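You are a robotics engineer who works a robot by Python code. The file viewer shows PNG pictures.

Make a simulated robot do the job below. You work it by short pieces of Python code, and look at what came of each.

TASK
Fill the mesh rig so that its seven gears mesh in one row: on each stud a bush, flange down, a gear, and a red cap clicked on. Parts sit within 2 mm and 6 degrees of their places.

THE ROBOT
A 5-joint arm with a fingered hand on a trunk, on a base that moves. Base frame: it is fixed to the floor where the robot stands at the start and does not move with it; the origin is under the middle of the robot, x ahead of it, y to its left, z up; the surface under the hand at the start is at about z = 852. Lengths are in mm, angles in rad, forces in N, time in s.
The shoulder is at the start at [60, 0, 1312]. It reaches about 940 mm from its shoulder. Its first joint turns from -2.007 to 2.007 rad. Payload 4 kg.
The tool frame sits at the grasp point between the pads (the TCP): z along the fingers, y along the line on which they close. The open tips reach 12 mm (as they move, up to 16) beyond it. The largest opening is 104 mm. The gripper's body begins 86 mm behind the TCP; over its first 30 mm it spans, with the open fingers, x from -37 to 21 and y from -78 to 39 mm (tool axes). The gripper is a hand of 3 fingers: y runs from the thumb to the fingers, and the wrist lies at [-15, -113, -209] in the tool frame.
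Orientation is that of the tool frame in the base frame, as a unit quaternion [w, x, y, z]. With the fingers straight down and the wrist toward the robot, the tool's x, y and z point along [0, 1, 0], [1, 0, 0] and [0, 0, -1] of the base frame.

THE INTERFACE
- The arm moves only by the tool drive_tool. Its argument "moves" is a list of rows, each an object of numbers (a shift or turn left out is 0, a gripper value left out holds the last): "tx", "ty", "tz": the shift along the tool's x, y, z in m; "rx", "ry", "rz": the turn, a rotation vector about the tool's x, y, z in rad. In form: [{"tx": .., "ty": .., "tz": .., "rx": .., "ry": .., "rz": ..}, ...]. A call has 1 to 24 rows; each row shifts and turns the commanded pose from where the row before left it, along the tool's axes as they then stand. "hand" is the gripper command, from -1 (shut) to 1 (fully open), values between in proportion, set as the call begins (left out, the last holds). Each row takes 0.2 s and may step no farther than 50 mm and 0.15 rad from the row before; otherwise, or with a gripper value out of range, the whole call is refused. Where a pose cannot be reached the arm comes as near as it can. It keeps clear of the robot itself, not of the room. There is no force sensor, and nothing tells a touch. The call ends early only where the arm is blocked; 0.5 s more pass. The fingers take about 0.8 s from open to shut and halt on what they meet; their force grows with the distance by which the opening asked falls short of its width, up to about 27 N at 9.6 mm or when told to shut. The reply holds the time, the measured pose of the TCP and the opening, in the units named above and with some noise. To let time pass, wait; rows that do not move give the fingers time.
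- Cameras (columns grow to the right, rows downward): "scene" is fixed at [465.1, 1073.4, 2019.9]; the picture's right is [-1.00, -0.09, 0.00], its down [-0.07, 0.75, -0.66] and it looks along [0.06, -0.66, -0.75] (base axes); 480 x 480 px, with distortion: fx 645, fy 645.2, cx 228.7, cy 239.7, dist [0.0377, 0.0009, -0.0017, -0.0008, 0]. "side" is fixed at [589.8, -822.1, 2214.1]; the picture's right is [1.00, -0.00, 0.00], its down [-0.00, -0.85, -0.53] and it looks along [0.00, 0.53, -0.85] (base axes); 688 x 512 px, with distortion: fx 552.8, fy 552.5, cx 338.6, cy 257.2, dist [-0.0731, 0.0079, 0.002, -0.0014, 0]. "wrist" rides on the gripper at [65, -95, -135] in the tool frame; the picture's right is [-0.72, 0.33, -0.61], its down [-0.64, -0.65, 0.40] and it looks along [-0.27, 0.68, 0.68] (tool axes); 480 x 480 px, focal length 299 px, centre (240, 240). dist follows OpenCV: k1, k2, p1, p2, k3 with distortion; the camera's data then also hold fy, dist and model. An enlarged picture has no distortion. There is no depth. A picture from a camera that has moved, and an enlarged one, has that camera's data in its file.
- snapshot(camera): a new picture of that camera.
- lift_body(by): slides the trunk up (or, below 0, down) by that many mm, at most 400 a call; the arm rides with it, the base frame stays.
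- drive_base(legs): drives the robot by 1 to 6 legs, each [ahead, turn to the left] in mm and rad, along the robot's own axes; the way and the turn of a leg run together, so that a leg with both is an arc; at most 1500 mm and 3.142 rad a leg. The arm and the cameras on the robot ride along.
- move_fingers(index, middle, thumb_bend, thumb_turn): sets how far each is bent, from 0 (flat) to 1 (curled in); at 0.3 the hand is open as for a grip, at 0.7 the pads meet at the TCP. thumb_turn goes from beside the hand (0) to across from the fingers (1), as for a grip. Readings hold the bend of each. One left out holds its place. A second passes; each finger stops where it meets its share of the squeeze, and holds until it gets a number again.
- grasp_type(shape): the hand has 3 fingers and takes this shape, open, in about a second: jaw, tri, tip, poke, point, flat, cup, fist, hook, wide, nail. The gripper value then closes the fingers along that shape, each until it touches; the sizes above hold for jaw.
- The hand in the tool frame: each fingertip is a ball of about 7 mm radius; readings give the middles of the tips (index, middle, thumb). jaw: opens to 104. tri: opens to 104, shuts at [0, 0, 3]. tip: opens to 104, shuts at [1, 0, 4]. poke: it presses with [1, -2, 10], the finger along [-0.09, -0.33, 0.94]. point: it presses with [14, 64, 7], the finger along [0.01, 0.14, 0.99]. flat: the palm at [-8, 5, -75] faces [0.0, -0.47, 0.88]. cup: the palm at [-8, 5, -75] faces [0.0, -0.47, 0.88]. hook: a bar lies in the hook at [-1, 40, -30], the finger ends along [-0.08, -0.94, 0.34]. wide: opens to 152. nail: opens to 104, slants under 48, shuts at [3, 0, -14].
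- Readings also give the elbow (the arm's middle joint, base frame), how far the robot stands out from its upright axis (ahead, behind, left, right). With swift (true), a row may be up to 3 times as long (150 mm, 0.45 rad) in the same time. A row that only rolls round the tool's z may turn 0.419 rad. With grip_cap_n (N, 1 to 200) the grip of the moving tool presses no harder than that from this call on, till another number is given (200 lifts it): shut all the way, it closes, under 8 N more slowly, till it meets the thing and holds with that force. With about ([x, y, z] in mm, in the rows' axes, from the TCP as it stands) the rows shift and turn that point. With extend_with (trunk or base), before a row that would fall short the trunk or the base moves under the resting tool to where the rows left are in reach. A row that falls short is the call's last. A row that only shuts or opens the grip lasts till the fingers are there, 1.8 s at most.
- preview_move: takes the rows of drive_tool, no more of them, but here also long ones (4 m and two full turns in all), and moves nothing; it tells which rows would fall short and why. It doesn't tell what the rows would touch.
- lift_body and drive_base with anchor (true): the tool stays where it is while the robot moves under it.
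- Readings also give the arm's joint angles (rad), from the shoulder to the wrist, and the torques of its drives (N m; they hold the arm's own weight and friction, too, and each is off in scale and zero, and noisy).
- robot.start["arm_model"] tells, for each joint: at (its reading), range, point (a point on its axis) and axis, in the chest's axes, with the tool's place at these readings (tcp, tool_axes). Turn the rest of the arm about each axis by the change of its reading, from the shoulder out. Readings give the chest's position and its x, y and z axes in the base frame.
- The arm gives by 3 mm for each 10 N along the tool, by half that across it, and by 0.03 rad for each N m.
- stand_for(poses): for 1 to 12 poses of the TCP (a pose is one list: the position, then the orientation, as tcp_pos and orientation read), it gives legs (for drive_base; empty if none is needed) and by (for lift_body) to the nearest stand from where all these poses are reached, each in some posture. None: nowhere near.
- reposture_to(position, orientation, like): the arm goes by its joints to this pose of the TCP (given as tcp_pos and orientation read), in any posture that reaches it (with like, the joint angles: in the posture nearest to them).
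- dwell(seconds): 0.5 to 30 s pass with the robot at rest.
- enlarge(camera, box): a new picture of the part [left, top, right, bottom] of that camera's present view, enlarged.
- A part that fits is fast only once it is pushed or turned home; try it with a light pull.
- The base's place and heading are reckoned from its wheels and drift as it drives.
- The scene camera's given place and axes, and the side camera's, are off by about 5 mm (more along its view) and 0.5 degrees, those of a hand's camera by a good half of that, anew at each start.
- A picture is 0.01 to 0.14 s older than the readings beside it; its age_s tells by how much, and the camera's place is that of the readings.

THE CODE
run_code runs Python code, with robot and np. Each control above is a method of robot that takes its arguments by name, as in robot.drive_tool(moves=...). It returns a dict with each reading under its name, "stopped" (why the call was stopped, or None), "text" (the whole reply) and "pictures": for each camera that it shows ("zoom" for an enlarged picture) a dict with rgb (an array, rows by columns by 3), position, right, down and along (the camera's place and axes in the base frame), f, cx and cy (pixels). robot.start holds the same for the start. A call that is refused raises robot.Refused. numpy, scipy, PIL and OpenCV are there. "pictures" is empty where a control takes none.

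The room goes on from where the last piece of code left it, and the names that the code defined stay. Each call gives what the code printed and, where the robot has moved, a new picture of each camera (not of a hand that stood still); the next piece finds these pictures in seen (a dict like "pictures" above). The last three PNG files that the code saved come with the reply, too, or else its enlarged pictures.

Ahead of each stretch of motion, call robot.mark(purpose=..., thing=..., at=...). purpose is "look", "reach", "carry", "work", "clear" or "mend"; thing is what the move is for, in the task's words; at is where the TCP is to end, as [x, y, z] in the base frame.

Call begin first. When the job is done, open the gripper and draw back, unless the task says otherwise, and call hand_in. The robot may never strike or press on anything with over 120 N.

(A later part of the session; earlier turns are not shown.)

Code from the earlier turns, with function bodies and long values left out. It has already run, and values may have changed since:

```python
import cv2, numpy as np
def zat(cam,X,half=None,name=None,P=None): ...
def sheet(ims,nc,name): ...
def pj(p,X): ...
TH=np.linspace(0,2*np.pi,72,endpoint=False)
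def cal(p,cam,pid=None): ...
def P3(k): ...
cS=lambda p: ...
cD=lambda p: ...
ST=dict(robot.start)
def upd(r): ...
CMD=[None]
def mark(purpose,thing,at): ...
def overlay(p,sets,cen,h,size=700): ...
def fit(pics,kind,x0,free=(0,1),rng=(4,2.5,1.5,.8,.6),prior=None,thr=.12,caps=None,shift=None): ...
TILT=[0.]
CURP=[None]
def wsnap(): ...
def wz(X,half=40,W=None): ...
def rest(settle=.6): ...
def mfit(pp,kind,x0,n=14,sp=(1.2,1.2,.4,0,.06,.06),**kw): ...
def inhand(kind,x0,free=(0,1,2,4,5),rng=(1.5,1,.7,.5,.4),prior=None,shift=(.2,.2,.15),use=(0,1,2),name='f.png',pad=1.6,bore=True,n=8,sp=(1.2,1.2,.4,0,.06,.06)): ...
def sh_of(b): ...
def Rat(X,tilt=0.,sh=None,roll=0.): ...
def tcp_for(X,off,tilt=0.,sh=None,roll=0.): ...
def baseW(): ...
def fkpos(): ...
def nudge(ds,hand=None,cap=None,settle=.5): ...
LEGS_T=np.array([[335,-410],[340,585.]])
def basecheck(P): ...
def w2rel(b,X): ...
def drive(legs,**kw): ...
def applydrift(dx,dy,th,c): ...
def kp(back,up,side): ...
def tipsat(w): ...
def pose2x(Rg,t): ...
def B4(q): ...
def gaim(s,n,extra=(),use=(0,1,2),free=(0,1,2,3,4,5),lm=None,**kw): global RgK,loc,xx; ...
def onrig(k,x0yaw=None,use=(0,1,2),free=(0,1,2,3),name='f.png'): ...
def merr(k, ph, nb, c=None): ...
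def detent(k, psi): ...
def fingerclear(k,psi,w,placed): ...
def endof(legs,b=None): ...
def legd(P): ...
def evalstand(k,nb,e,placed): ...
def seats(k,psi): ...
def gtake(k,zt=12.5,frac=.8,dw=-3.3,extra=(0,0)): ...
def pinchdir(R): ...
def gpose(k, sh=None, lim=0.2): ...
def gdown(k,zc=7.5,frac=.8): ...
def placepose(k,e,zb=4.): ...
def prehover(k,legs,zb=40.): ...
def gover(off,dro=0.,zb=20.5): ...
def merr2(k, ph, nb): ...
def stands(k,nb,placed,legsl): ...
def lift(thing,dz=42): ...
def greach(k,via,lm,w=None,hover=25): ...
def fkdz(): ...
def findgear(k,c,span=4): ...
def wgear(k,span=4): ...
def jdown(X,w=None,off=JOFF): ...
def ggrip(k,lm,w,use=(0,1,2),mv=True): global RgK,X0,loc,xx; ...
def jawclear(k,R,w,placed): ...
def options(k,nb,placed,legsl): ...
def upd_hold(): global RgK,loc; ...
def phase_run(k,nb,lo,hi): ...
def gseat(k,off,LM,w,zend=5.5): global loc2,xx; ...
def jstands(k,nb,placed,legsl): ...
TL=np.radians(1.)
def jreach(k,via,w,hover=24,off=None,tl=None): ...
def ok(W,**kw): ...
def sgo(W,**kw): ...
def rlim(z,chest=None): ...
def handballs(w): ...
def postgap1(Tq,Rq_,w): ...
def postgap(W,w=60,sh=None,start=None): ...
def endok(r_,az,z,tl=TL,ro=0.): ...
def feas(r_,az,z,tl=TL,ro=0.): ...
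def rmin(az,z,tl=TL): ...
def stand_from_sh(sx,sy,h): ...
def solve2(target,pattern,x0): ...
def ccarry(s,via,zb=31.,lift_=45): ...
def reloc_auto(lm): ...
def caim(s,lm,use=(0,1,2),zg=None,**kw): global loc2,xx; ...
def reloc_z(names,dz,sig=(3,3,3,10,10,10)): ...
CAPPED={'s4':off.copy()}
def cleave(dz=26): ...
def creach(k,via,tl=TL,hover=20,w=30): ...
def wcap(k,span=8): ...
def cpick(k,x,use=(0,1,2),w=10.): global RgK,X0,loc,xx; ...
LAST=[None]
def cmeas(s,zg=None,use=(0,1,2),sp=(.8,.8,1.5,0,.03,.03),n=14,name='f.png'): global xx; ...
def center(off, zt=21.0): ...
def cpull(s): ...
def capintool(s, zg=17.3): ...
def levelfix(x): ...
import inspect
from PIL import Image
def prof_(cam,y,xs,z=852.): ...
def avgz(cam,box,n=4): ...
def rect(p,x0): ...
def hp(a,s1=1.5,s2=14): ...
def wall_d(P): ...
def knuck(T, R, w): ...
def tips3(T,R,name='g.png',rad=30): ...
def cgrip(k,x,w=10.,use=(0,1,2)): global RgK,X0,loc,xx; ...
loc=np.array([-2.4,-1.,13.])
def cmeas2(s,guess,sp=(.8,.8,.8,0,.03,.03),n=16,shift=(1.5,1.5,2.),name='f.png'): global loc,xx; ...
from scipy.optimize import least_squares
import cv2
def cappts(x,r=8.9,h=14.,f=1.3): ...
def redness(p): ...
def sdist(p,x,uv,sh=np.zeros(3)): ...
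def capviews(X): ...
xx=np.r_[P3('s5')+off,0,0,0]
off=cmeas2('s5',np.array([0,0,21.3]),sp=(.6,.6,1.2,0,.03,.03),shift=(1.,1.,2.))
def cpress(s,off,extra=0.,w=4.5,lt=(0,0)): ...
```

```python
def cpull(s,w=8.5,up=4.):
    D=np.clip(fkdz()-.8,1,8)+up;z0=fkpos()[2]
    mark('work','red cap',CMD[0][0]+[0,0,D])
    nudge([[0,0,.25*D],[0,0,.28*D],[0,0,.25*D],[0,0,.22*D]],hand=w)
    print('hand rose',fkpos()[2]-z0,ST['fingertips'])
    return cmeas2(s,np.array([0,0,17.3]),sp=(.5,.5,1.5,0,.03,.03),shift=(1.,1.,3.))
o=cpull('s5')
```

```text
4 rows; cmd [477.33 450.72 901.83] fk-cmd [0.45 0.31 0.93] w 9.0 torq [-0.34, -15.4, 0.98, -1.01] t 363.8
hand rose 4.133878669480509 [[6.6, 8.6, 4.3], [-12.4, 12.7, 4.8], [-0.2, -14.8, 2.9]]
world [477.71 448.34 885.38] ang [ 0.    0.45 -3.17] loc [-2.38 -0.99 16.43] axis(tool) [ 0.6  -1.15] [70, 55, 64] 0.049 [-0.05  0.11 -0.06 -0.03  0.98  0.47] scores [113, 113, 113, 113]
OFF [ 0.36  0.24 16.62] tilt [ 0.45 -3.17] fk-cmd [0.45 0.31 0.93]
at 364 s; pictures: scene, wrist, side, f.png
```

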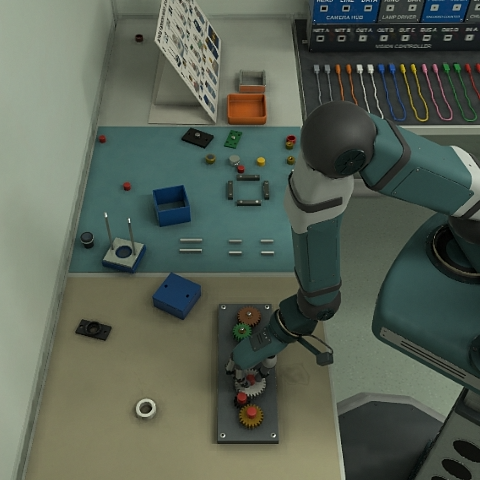

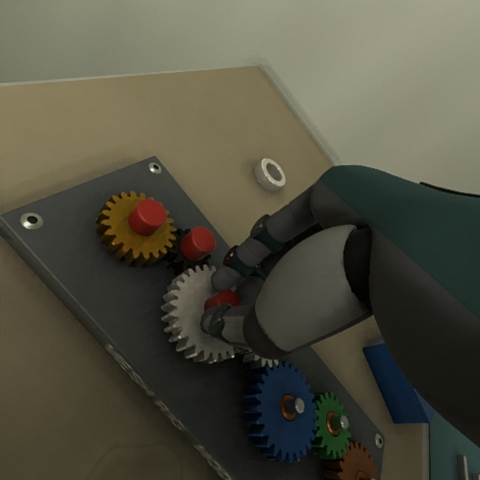

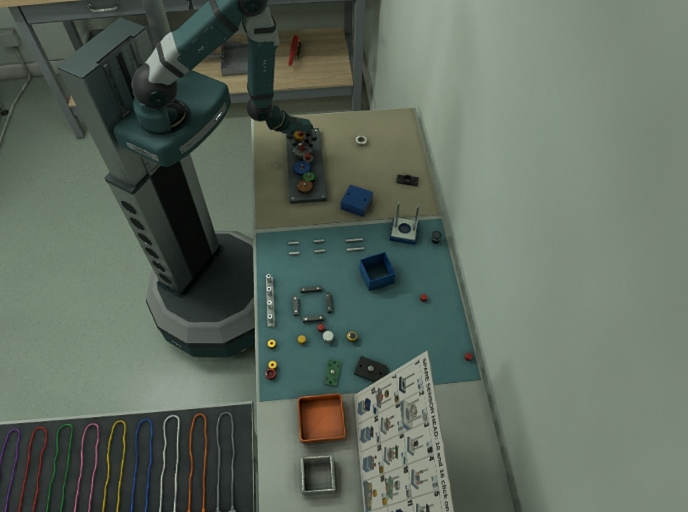

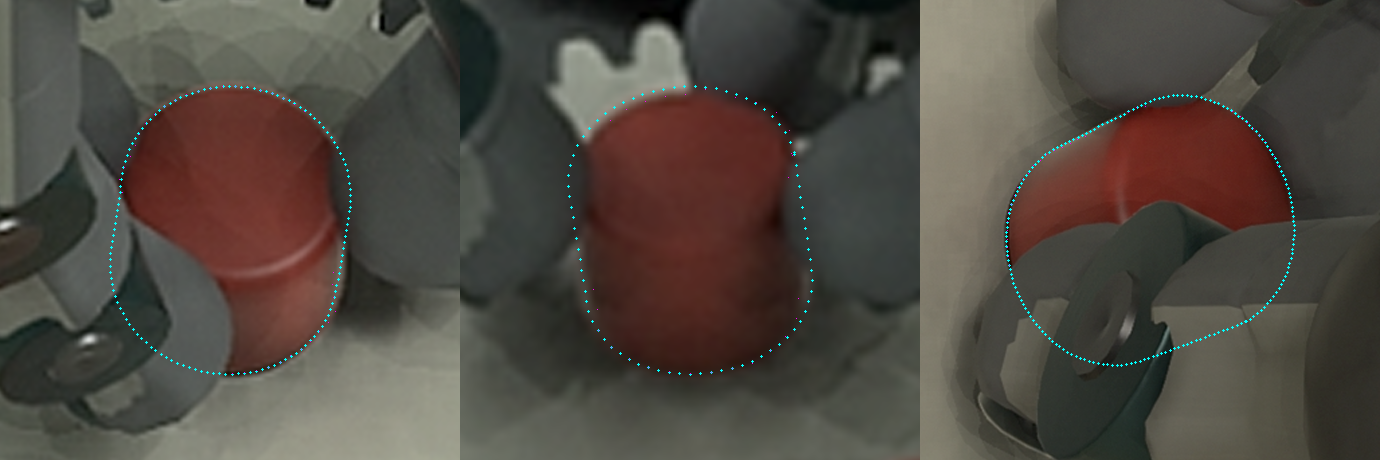

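```python
CAPPED['s5']=o
X=P3('c4');ims=[]
def ring(c,r,z):return np.c_[c[0]+r*np.cos(TH),c[1]+r*np.sin(TH),np.full(len(TH),z)]
for p in (cS(zat('scene',X)),cD(zat('side',X))):
    sets_=[(ring(X,8.9,852.5),(0,255,255)),(ring(X,8.9,866.5),(0,255,255)),(ring((567,-210),14,868.5),(255,255,0)),(ring((567,-210),14,852.5),(255,128,0))]
    ims.append(overlay(p,sets_,X,min(235,70*p['f']/((X-p['position'])@p['along'])),size=720))
sheet(ims,2,'a.png')
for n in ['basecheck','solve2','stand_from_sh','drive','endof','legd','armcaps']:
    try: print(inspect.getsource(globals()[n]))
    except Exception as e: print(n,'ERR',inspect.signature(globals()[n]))
print({k:ST[k] for k in ST if 'stand' in k or 'out' in k or 'chest' in k or 'base' in k})
```

```text
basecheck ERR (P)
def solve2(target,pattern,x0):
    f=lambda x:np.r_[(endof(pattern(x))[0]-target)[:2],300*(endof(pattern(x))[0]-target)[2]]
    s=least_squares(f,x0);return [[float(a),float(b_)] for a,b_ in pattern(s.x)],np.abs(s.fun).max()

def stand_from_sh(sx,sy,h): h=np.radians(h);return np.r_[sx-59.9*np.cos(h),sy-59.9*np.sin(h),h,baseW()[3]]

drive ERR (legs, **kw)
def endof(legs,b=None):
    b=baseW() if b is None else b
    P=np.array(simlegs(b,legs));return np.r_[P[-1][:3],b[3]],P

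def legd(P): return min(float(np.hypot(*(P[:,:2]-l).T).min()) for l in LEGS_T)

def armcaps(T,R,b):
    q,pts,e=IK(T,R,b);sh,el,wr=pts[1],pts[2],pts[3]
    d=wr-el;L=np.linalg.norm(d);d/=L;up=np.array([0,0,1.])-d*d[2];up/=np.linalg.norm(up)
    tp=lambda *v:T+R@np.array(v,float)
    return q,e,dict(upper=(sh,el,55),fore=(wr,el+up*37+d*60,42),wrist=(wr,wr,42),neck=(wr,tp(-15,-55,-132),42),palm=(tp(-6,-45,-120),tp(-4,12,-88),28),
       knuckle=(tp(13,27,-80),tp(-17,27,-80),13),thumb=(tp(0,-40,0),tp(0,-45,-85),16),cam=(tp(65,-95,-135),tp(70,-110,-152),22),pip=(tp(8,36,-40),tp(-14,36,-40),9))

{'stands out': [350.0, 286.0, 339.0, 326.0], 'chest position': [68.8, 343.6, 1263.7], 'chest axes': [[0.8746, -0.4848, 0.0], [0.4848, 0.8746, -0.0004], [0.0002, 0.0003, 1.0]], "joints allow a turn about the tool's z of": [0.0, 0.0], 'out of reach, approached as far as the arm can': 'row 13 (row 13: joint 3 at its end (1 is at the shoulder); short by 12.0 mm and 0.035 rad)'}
at 364 s; pictures: a.png
```

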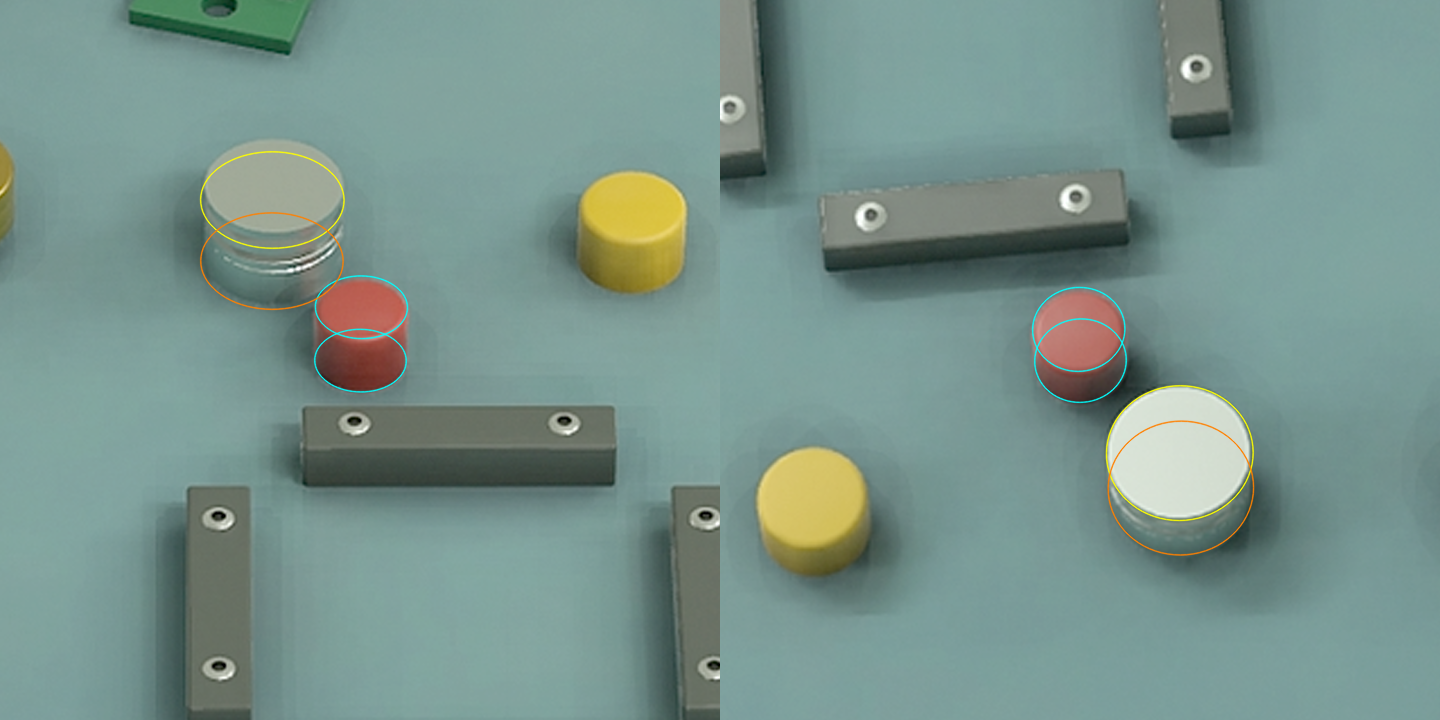

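```python
import types
fs=[k for k,v in globals().items() if isinstance(v,types.FunctionType)];print(fs)
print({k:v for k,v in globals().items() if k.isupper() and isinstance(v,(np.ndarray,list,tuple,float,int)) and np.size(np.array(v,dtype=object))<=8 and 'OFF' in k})
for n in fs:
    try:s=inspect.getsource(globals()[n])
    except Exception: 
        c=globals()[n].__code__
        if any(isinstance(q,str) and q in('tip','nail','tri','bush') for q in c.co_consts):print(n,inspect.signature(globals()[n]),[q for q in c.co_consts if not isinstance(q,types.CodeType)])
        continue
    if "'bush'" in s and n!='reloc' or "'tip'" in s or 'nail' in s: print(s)
```

```text
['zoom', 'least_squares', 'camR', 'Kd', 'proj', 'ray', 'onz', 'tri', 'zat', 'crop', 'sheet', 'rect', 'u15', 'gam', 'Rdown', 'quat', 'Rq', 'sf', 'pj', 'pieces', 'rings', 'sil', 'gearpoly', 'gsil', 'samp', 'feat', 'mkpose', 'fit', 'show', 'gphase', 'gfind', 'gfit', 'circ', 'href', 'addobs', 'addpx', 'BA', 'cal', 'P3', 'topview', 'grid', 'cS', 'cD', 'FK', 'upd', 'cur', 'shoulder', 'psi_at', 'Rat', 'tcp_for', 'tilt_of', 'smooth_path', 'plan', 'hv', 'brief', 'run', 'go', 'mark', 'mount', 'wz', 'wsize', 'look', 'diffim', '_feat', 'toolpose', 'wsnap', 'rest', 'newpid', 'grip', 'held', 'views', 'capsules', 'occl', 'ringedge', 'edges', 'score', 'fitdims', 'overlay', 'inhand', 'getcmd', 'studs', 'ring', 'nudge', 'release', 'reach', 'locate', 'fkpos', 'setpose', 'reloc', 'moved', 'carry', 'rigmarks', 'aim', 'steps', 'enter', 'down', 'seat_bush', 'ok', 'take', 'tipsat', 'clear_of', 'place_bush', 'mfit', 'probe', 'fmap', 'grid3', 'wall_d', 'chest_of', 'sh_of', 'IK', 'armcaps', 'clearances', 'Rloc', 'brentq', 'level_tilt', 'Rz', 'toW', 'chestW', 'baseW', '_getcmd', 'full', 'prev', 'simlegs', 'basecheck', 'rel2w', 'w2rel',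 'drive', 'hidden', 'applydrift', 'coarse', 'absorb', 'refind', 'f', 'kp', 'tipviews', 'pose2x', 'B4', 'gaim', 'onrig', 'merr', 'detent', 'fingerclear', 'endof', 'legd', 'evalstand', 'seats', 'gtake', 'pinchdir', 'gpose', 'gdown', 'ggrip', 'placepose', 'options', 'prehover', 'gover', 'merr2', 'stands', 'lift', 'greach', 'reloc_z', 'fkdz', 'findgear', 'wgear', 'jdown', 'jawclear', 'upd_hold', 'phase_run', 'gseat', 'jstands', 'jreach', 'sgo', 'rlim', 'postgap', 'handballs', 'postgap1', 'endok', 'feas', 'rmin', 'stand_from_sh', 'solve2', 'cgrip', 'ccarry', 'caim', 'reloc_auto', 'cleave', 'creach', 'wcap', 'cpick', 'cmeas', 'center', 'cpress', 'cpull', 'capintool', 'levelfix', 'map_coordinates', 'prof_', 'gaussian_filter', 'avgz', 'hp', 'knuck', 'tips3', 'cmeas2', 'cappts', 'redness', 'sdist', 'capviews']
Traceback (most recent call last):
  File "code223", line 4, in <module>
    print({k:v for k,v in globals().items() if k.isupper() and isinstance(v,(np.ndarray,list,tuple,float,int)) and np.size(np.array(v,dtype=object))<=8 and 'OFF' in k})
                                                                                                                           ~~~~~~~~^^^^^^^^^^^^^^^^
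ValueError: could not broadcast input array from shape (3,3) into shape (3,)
at 364 s; pictures: none, as the robot has not moved
```

```python
import dis
def gl(c):
    s={i.argval for i in dis.get_instructions(c) if i.opname=='LOAD_GLOBAL'}
    for q in c.co_consts:
        if isinstance(q,types.CodeType): s|=gl(q)
    return s
for n in fs:
    u=gl(globals()[n].__code__)&{'rect','ring','ys','zs','W','H','G','X','pp','cp','p','e','d','b','a','hp','DL','M','c','h','s_','o','w','st','ty','x','x2','T','R','Tg','W_','fs','Pw','box','im','uv','u','v'}
    if u: print(n,u)
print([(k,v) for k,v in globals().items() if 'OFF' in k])
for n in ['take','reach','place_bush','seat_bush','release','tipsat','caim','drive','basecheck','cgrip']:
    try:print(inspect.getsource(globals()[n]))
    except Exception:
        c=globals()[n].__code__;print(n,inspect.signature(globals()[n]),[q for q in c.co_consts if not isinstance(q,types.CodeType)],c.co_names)
```

```text
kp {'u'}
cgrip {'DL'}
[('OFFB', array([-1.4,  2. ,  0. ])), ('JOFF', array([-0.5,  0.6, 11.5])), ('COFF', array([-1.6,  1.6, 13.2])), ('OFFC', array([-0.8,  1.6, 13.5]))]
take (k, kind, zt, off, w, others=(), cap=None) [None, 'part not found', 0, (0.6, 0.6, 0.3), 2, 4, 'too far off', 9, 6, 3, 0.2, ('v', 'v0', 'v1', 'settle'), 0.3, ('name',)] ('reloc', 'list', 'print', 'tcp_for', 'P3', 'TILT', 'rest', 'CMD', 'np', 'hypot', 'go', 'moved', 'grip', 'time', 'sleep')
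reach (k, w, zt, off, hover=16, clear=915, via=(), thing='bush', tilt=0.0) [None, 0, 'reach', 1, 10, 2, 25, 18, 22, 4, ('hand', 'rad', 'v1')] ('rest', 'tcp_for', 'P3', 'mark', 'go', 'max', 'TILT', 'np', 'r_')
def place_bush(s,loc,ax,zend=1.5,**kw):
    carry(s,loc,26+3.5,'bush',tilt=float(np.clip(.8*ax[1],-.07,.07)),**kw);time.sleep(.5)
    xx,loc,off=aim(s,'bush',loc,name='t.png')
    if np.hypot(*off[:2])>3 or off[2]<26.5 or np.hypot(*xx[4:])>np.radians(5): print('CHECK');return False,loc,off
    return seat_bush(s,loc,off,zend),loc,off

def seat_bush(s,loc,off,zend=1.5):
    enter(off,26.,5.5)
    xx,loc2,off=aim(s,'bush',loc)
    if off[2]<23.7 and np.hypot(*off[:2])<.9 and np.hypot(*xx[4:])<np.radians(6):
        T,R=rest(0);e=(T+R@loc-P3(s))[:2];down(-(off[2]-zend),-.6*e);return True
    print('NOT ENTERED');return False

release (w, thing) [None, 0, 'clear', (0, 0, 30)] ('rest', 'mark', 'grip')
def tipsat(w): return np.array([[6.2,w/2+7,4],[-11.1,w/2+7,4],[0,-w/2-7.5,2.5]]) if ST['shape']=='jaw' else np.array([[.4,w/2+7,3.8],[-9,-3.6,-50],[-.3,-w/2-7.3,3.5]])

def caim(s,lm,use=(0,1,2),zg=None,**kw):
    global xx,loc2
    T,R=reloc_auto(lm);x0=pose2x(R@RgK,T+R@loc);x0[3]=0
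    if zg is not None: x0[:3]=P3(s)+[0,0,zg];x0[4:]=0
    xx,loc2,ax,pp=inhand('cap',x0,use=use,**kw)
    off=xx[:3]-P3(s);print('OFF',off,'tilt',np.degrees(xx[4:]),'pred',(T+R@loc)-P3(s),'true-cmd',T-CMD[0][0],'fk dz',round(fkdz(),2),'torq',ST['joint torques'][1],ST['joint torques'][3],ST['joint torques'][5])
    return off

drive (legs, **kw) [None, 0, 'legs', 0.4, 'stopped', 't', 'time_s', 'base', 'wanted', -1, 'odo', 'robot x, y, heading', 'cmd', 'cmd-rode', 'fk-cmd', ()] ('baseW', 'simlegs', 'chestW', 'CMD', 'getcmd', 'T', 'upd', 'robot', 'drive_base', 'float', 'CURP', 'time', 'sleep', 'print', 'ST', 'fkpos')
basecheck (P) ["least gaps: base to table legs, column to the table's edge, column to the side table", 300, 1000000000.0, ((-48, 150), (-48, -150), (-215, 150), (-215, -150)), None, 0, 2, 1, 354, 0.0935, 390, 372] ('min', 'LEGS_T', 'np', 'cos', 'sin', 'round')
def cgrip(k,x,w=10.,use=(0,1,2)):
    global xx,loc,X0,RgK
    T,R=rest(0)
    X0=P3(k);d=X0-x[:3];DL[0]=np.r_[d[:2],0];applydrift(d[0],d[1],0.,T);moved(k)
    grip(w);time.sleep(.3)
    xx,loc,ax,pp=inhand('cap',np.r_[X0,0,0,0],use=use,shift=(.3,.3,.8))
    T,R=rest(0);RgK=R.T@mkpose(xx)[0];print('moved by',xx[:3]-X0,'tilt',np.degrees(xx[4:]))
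at 364 s; pictures: none, as the robot has not moved
```

```python
b0=baseW();print(b0,LEGS_T)
Tcur=CMD[0][0].copy();rel=w2rel(b0,Tcur);print(rel)
for tgt in [(100,-160,-30),(105,-160,-38),(100,-165,-20),(102,-162,-42)]:
    target=np.r_[tgt[0],tgt[1],np.radians(tgt[2]),b0[3]];sh=sh_of(target)[:2]
    print(tgt,'sh',sh,{k:(int(np.hypot(*(P3(k)[:2]-sh))),int(np.degrees(np.arctan2(*(P3(k)[:2]-sh)[::-1])))) for k in ('c1','c2','c4','s1','s2','s3')})
    for a1,a3 in [(0,0),(70,70),(120,120),(160,160)]:
        legs,err=solve2(target[:4],lambda x:[[a1,x[0]],[x[1],0],[a3,x[2]]],[-1,400,1])
        e_,P_=endof(legs);print('  ',np.round(legs,2).tolist(),round(err,2),basecheck(P_),round(legd(P_)))
```

```text
[  69.68  342.95   -0.52 1263.7 ] [[ 335. -410.]
 [ 340.  585.]]
(np.float64(381.5421587925958), np.float64(0.8921325519636119))
(100, -160, -30) sh [ 151.82 -190.04] {'c1': (788, -5), 'c2': (687, 8), 'c4': (395, 1), 's1': (591, 54), 's2': (630, 56), 's3': (649, 59)}
   [[0.0, -0.99], [503.86, 0.0], [0.0, 0.99]] 0.0 [ 43.  95. 160.] 343
   [[70.0, -1.13], [386.73, 0.0], [70.0, 1.13]] 0.0 [ 43.  41. 160.] 343
   [[120.0, -1.25], [304.31, 0.0], [120.0, 1.25]] 0.0 [ 43.   9. 160.] 343
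   [[160.0, -1.37], [238.75, 0.0], [160.0, 1.37]] 0.0 [ 43. -12. 160.] 343
(105, -160, -38) sh [ 152.14 -196.96] {'c1': (787, -5), 'c2': (688, 8), 'c4': (395, 2), 's1': (596, 55), 's2': (635, 56), 's3': (655, 59)}
   [[0.0, -0.98], [504.19, 0.0], [0.0, 0.84]] 0.0 [ 40.  97. 178.] 340
   [[70.0, -1.11], [383.78, 0.0], [70.0, 0.97]] 0.0 [ 40.  44. 178.] 340
   [[120.0, -1.23], [298.86, 0.0], [120.0, 1.09]] 0.0 [ 40.  11. 178.] 340
   [[160.0, -1.34], [231.22, 0.0], [160.0, 1.2]] 0.0 [ 40. -10. 178.] 340
(100, -165, -20) sh [ 156.25 -185.58] {'c1': (784, -6), 'c2': (682, 7), 'c4': (391, 0), 's1': (584, 55), 's2': (623, 56), 's3': (643, 59)}
   [[0.0, -0.99], [508.86, 0.0], [0.0, 1.16]] 0.0 [ 39.  94. 135.] 339
   [[70.0, -1.14], [395.77, 0.0], [70.0, 1.31]] 0.0 [ 39.  40. 135.] 339
   [[120.0, -1.26], [316.4, 0.0], [120.0, 1.44]] 0.0 [ 39.   7. 135.] 339
   [[160.0, -1.38], [253.36, 0.0], [160.0, 1.56]] 0.0 [ 39. -13. 135.] 339
(102, -162, -42) sh [ 146.45 -202.16] {'c1': (792, -4), 'c2': (694, 9), 'c4': (401, 2), 's1': (604, 55), 's2': (643, 56), 's3': (662, 59)}
   [[0.0, -0.98], [505.98, 0.0], [0.0, 0.77]] 0.0 [ 40.  95. 187.] 340
   [[70.0, -1.11], [384.52, 0.0], [70.0, 0.9]] 0.0 [ 40.  44. 187.] 340
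   [[120.0, -1.22], [298.79, 0.0], [120.0, 1.01]] 0.0 [ 40.  11. 187.] 340
   [[160.0, -1.33], [230.48, 0.0], [160.0, 1.12]] 0.0 [ 40. -10. 187.] 340
at 364 s; pictures: none, as the robot has not moved
```

```python
target=np.r_[104,-163,np.radians(-28),b0[3]]
legs,err=solve2(target,lambda x:[[35,x[0]],[x[1],0],[80,x[2]]],[-1,400,1]);e_,P_=endof(legs);print(legs,basecheck(P_),legd(P_))
assert min(basecheck(P_)[:2])>33
cleave(40)
mark('reach','red cap',P3('c4')+[0,0,13])
upd(robot.grasp_type(shape='tip'));print(ST['shape'],ST['fingertips'])
drive(legs)
```

```text
[[35.0, -1.0947243337164474], [411.32198777127877, 0.0], [80.0, 1.1287475876252506]] [ 38.  60. 153.] 338.18633916821653
grip w 27.8 [0.6, 0.6, 0.6, 1.0] [[6.0, 20.8, 4.1], [-10.2, 21.4, 4.4], [0.5, -21.4, 3.4]] t 364.6 None
3 rows: every row is in reach
3 rows; cmd [477.33 450.72 941.83] read-cmd [1.2  0.67 0.07] fk-cmd [1.06 0.41 1.65] w 27.5 t 365.7
tip [[0.6, 57.9, 2.2], [-8.8, -3.9, -44.1], [0.4, -59.7, 1.9]]
stopped None t 374.9 base [ 106.7  -175.33   -0.47 1263.4 ] wanted [ 104.   -163.2    -0.49] odo [114.9, -174.6, -0.452] cmd [508.91 -44.08 941.71] cmd-rode [1.53 0.03 0.29] fk-cmd [0.23 0.26 0.84]
at 375 s; pictures: scene, wrist, side
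```

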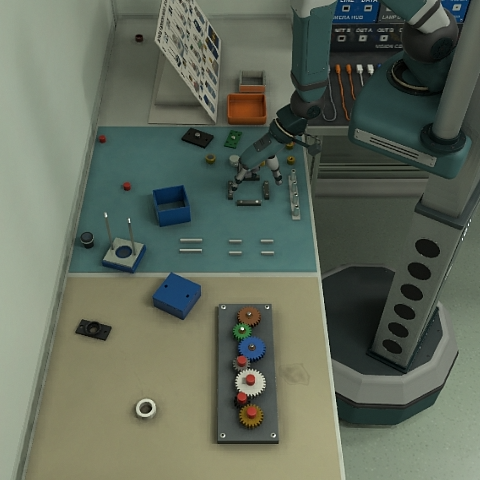

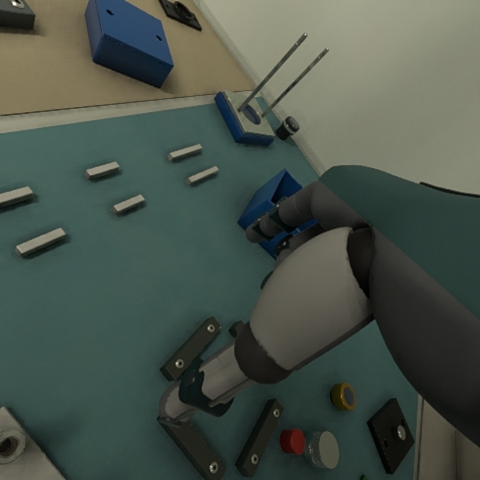

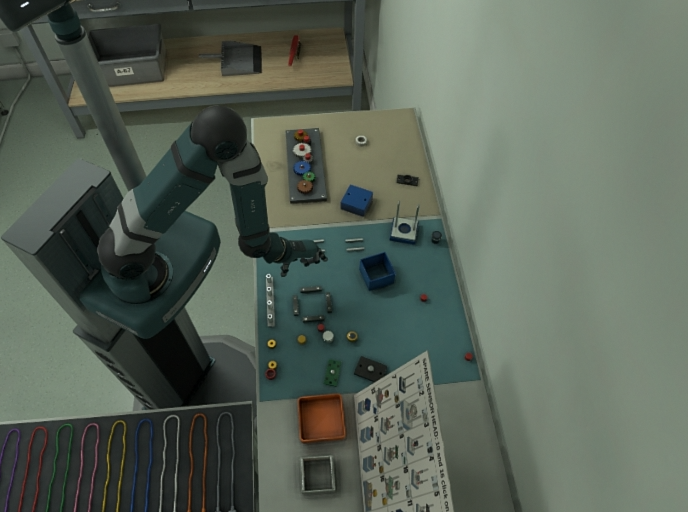

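```python
def capon(s,use=(0,1),name=None):
    X=P3(s)+[0,0,16.5];pp=[cS(zat('scene',X+[0,0,7])),cD(zat('side',X+[0,0,7]))]
    x,info=fit(pp,'cap',X,free=(0,1,2))[:2] if False else mfit(pp,'cap',np.r_[X,0,0,0],free=(0,1,2),n=8,sp=(.4,.4,.7,0,0,0))[:2]
    return x,info,pp
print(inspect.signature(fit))
ims=[]
try:
    for s in ('s4','s5','s6','s7'):
        x,_,_,pp=inhand('cap',np.r_[P3(s)+[0,0,16.8],0,0,0],free=(0,1,2),use=(0,1),sp=(.4,.4,.7,0,0,0),name=None if False else 'f.png');print(s,x[:3]-P3(s))
except Exception as ex: print(ex)
CURP[0]=None;W_=wsnap();Wc=cal(W_,'wrist',None)
for k,X in (('p1',np.array([766,142,996.])),('p2',np.array([820,131,996.]))):
    row=[]
    for p in (cS(zat('scene',X)),cD(zat('side',X)),cal(wz(X,40,W_),'wrist',None)):
        ims.append(overlay(p,[(np.array([X]),(255,0,0))],X,min(235,25*p['f']/((X-p['position'])@p['along'])),size=400))
sheet(ims,3,'a.png')
x=wcap('c4',14)
```

```text
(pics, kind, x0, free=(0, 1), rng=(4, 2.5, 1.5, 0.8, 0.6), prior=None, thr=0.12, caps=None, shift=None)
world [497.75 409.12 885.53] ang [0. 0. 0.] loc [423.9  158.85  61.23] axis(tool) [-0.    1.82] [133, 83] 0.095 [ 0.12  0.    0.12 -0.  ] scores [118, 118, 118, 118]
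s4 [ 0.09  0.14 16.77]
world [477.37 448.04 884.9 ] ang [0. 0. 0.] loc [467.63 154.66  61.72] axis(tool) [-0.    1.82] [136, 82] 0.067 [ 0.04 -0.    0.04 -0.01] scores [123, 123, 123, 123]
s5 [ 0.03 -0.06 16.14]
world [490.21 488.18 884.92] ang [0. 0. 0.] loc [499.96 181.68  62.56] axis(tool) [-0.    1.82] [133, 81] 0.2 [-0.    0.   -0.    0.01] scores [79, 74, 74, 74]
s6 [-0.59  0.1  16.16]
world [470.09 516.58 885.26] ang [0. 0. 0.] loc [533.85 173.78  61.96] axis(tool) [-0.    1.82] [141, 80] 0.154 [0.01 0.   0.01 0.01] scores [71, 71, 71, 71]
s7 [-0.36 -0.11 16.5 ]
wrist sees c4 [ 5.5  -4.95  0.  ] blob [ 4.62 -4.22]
at 375 s; pictures: f.png, a.png
```

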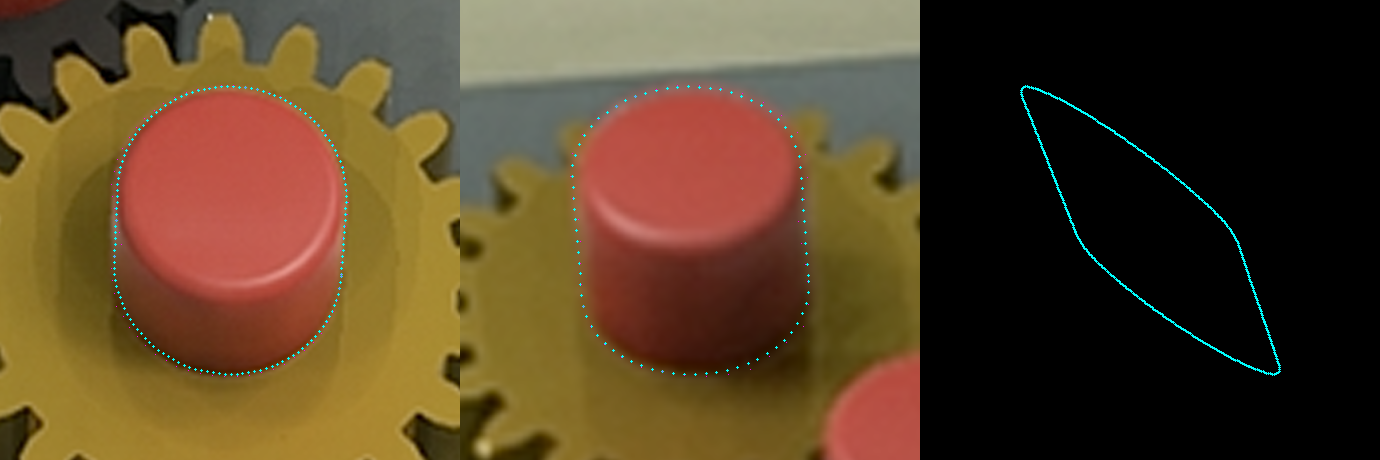

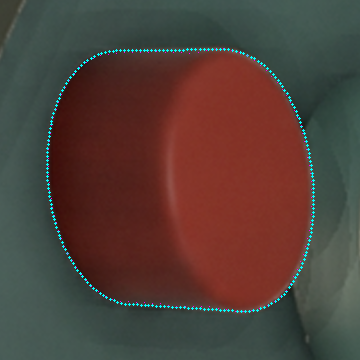

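```python
xc4=x.copy()
def tile(p,X,half,size=400):
    c=pj(p,X)[0];s_=p['f']/((X-p['position'])@p['along']);k=size/2/(half*s_)
    M=np.array([[k,0,size/2-k*c[0]],[0,k,size/2-k*c[1]]]);a=cv2.warpAffine(p['rgb'],M,(size,size),flags=cv2.INTER_CUBIC);a=np.clip(a*1.3,0,255).astype('uint8')
    cv2.drawMarker(a,(size//2,size//2),(255,0,0),cv2.MARKER_CROSS,10,1);return a,M
TT={};rows=[]
for k,X in (('p1',np.array([766,142,996.])),('p2',np.array([820,131,996.]))):
    ps=[cS(zat('scene',X)),cD(zat('side',X)),cal(wz(X,40,W_),'wrist',None)];t=[tile(p,X,25) for p in ps];TT[k]=(ps,[m for a,m in t]);rows.append(np.hstack([a for a,m in t]))
Image.fromarray(np.vstack(rows)).save('b.png')
```

```text
at 375 s; pictures: b.png
```

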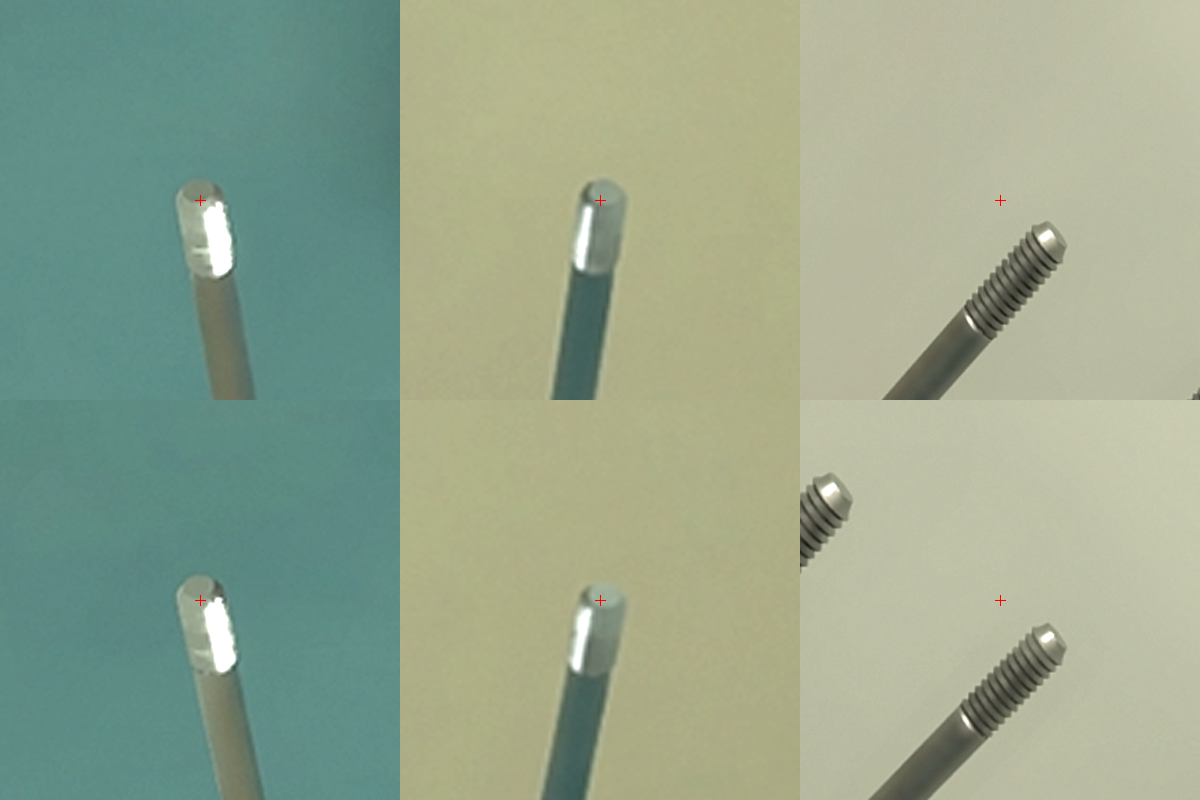

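```python
picks={'p1':[(198,191),(203,191),(255,232)],'p2':[(199,186),(203,194),(255,234)]}
def unw(M,uv):return (np.array(uv,float)-M[:,2])/M[0,0]
obs=[]
for k in picks:
    ps,Ms=TT[k];uv=[unw(M,q) for M,q in zip(Ms,picks[k])]
    s=least_squares(lambda X:np.r_[pj(ps[0],X)[0]-uv[0],pj(ps[1],X)[0]-uv[1]],np.array([790,140,996.]));print(k,s.x,s.fun);obs.append((s.x,ps[2],uv[2]))
T,R=rest(0)
def back(v,X):  # where the uncorrected camera would put a true point
    c,s_=np.cos(-v[2]),np.sin(-v[2]);d=X[:2]-T[:2]-v[:2];return np.r_[T[:2]+[c*d[0]-s_*d[1],s_*d[0]+c*d[1]],X[2]]
def res(v):
    r=[(back(v,P3('c4'))-xc4[:3])[:2]]
    for X,p,uv in obs: r.append((pj(p,back(v,X))[0]-uv)*((X-p['position'])@p['along'])/p['f']*.7)
    return np.concatenate(r)
s=least_squares(res,[0,0,0.],x_scale=[1,1,.003]);print(s.x[:2],np.degrees(s.x[2]),s.fun)
c=applydrift.__code__;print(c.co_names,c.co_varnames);dis.dis(applydrift)
```

```text
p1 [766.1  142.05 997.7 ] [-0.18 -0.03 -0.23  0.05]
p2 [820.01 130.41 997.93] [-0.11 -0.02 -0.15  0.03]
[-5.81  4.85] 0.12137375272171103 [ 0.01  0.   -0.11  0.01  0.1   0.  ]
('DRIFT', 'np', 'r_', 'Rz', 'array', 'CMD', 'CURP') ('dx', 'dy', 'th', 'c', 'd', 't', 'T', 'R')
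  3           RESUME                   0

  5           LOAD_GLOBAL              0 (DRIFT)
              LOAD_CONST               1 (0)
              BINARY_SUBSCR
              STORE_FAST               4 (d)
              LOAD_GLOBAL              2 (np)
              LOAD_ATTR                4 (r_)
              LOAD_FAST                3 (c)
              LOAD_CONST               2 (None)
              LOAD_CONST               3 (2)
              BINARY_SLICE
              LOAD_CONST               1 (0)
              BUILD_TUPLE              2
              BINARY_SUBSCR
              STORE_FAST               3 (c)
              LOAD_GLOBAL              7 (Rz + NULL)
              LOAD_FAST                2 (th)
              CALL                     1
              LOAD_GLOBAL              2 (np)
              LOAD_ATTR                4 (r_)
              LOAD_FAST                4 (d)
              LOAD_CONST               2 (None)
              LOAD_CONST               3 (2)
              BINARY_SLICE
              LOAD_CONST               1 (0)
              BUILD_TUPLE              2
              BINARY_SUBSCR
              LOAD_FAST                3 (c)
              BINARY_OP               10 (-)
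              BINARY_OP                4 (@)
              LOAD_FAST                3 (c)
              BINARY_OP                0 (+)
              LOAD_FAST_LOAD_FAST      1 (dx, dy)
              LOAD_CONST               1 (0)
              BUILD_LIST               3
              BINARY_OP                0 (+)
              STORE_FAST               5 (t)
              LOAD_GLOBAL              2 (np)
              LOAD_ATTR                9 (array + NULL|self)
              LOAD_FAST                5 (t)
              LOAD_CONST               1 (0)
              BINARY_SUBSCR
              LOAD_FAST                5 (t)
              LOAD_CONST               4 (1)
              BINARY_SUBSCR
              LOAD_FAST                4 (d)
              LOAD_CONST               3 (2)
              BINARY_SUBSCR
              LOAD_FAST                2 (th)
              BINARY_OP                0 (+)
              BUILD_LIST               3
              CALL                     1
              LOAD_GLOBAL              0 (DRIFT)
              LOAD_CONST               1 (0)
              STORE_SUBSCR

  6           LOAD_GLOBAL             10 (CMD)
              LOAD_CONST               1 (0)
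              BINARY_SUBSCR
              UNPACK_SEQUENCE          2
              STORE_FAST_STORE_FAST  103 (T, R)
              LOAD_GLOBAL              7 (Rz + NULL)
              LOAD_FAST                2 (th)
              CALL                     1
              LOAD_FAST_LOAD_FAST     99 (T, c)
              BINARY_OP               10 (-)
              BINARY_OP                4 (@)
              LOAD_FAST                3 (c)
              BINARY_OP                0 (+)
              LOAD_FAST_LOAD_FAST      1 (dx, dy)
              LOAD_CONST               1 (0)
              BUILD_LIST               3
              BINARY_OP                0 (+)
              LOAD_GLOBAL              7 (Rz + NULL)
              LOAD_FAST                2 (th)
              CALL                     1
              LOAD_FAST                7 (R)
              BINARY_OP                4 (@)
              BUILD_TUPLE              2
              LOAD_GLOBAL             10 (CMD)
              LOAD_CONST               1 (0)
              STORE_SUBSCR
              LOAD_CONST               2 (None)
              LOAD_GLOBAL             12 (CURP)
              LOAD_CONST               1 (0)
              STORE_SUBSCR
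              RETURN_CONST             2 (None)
at 375 s; pictures: none, as the robot has not moved
```

```python
applydrift(s.x[0],s.x[1],s.x[2],T)
POFF=np.array([0.,-.1,13.2]);COFF=POFF.copy()
b=baseW();sh=sh_of(b)[:2];print(b,{k:(int(np.hypot(*(P3(k)[:2]-sh))),int(np.degrees(np.arctan2(*(P3(k)[:2]-sh)[::-1])))) for k in ('c1','c2','c4','s1','s2','s3')})
G=tcp_for(P3('c4'),POFF,TL,None,0.);R_=Rat(G,TL,None,0.);tp=tipsat(27)@R_.T+G;print('index to lens',np.hypot(*(tp[0,:2]-[567,-211]))-14-7.5,tp)
creach('c4',[],tl=TL,hover=21,w=27)
x=wcap('c4',6);T,R=rest(0);print(R.T@(x[:3]-T),fkpos()-T,ST['fingertips'])
Tt=T+np.r_[P3('c4')[:2]-x[:2],0];tips3(Tt,R)
```

```text
[ 101.16 -171.33   -0.46 1263.4 ] {'c1': (784, -5), 'c2': (685, 8), 'c4': (392, 2), 's1': (596, 55), 's2': (635, 56), 's3': (655, 60)}
index to lens 6.821695870206668 [[ 567.75 -182.69  862.26]
 [ 542.71 -192.08  915.63]
 [ 526.45 -183.38  861.84]]
7 rows: every row is in reach
7 rows; cmd [ 547.18 -183.08  886.7 ] read-cmd [-0.25 -0.69 -0.8 ] fk-cmd [-0.79 -0.89  0.51] w 27.2 t 377.5
wrist sees c4 [0.58 1.45 0.  ] blob [0.21 2.39]
[ 1.45  0.12 34.21] [-0.79 -0.89  0.51] [[0.3, 20.8, 3.9], [-8.8, -4.1, -46.7], [0.1, -21.5, 3.8]]
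at 377 s; pictures: scene, wrist, side, a.png, g.png
```

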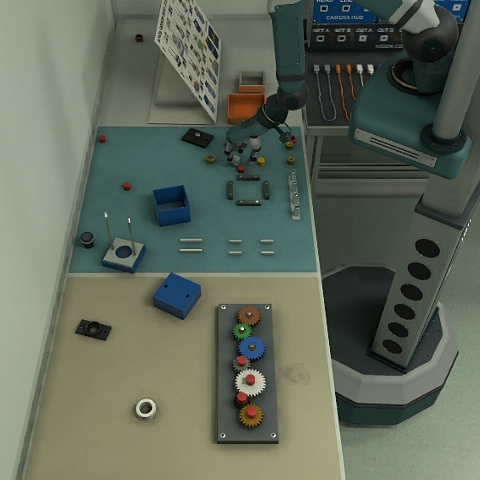

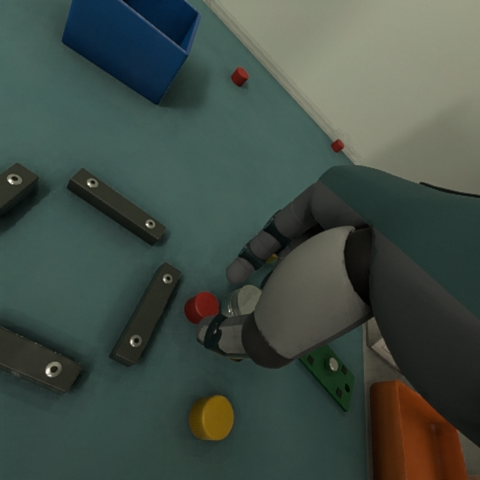

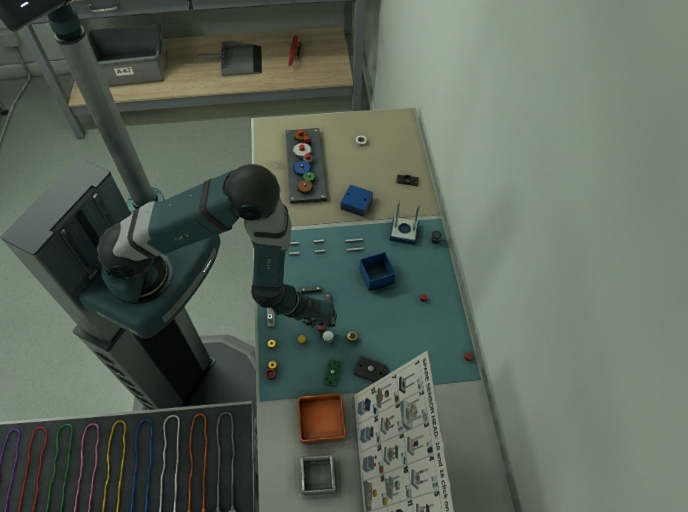

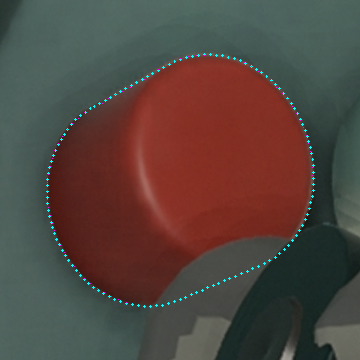

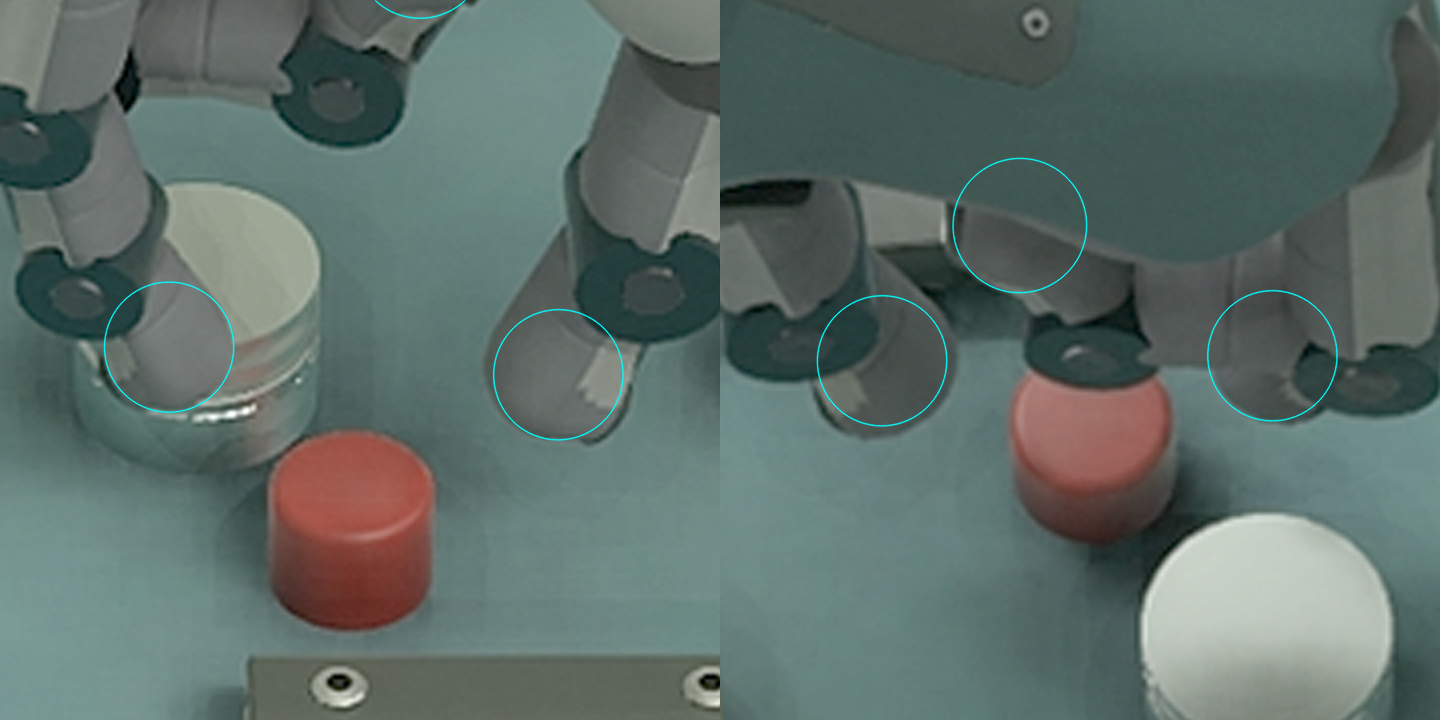

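```python
def pdown(k,x,off=np.array([.2,0,13.0]),tol=(1.1,2.2),dzk=0.):
    global e
    er=fkpos()-CMD[0][0];Xe=x[:3]+np.r_[.6*np.clip(er[:2]-[0,-.6],-2,2),dzk]
    jdown(Xe,off=off)
    x=wcap(k,4);T,R=rest(0);e=R.T@(x[:3]-T);print('cap in tool',e,'fk-cmd',fkpos()-T)
    return x,abs(e[0]-off[0])<tol[0] and abs(e[1]-off[1])<tol[1]
x,good=pdown('c4',x)
if good: cgrip('c4',x,w=10.)
```

```text
move [  0.01   1.08 -21.2 ]
5 rows; cmd [ 547.2 -182.   865.5] fk-cmd [ 0.69 -1.02  0.36] w 27.2 torq [-1.03, -15.64, 1.17, -0.85] t 378.9
wrist sees c4 [-0.63  1.27  0.  ] blob [-0.79  1.92]
cap in tool [ 0.19 -0.74 12.99] fk-cmd [ 0.69 -1.02  0.36]
grip w 13.3 [0.65, 0.96, 0.65, 1.0] [[0.4, 12.7, 4.6], [-10.0, -4.7, -51.9], [-0.5, -13.4, 2.5]] t 380.2 None
world [ 548.3  -182.57  852.56] ang [0.   1.4  3.83] loc [ 0.7   0.25 12.95] axis(tool) [-1.41  4.82] [60, 24, 108] 0.034 [-0.01  0.02 -0.02 -0.    0.17 -0.06] scores [137, 137, 137, 137]
moved by [0.98 0.51 0.06] tilt [1.4  3.83]
at 380 s; pictures: scene, wrist, side, a.png, f.png
```

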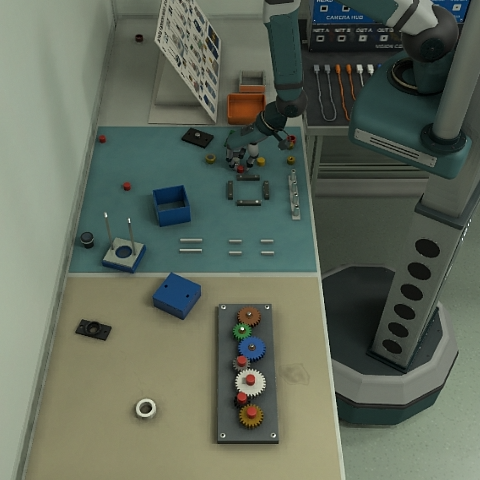

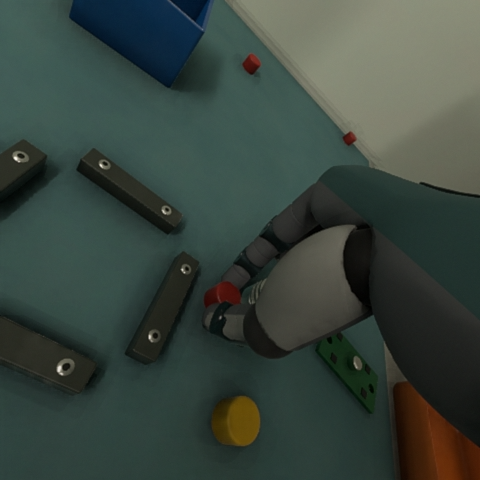

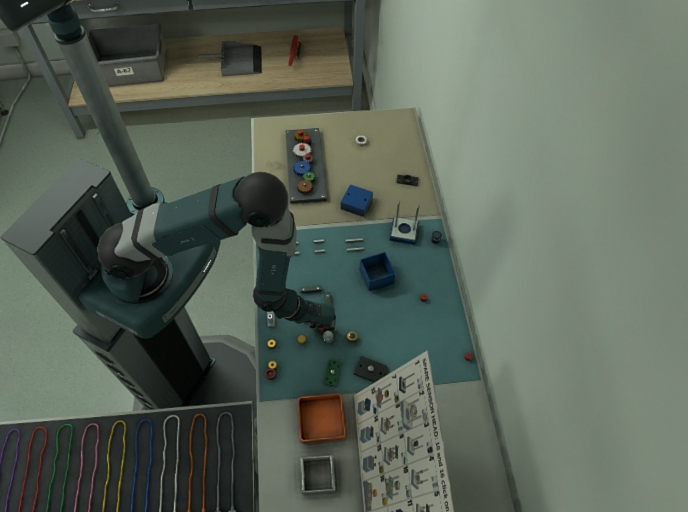

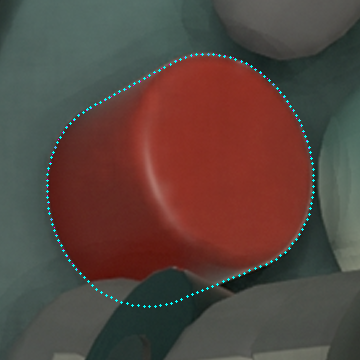

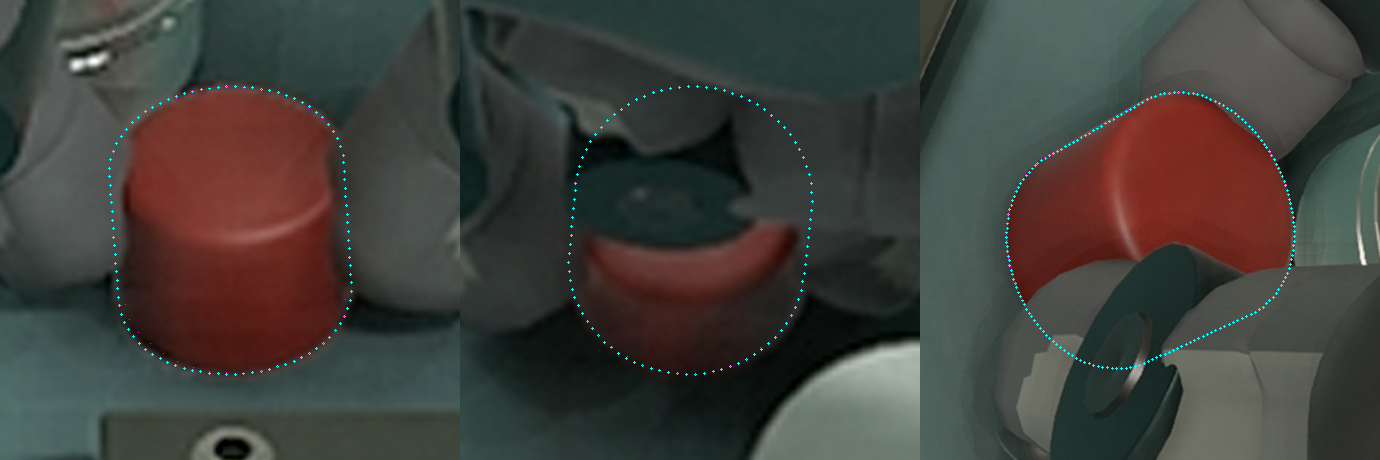

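```python
def ccarry2(s,via,tl,zb=32.,first=(0,0,42)):
    T,R=rest(0);Tg=tcp_for(P3(s)+[0,0,zb],loc,tl,None,0.)
    last=np.array(via[-1][:2]) if len(via) else T[:2];u=(last-Tg[:2])/np.linalg.norm(last-Tg[:2])
    W=[np.r_[T+f_,TILT[0],0] for f_ in np.atleast_2d(first)]+[np.r_[v,tl,0] for v in via]+[np.r_[Tg+np.r_[10*u,14],tl,0],np.r_[Tg,tl,0]]
    mark('carry','red cap',Tg-[0,0,zb-17]);sgo(W,v0=8,rad=45)
def red_guess(s,z0):
    # rough place of the held cap from its red patch in the hand camera and the two fixed ones
    T,R=rest(0);return fkpos()+R@loc-P3(s)-[0,-.5,.7]
ccarry2('s1',[(535,-90,935),(500,210,940)],np.radians(3.5))
g=red_guess('s1',32);print(g)
off=cmeas2('s1',g,sp=(1.6,1.6,1.5,0,.03,.03),n=30,shift=(2.,2.,2.))
```

```text
15 rows: every row is in reach
15 rows; cmd [491.34 292.45 913.67] read-cmd [0.13 0.76 1.23] fk-cmd [1.45 0.45 2.55] w 13.8 t 383.7
[ 1.45  0.95 33.85]
world [492.33 295.15 901.58] ang [ 0.    2.17 -0.83] loc [ 0.77  2.03 12.24] axis(tool) [-0.6   1.26] [78, 54, 103] 0.063 [-0.66  0.86  0.91 -0.79 -0.63  1.19] scores [127, 127, 127, 127]
OFF [ 0.96  1.45 32.82] tilt [ 2.17 -0.83] fk-cmd [1.45 0.45 2.55]
at 384 s; pictures: scene, wrist, side, f.png
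```

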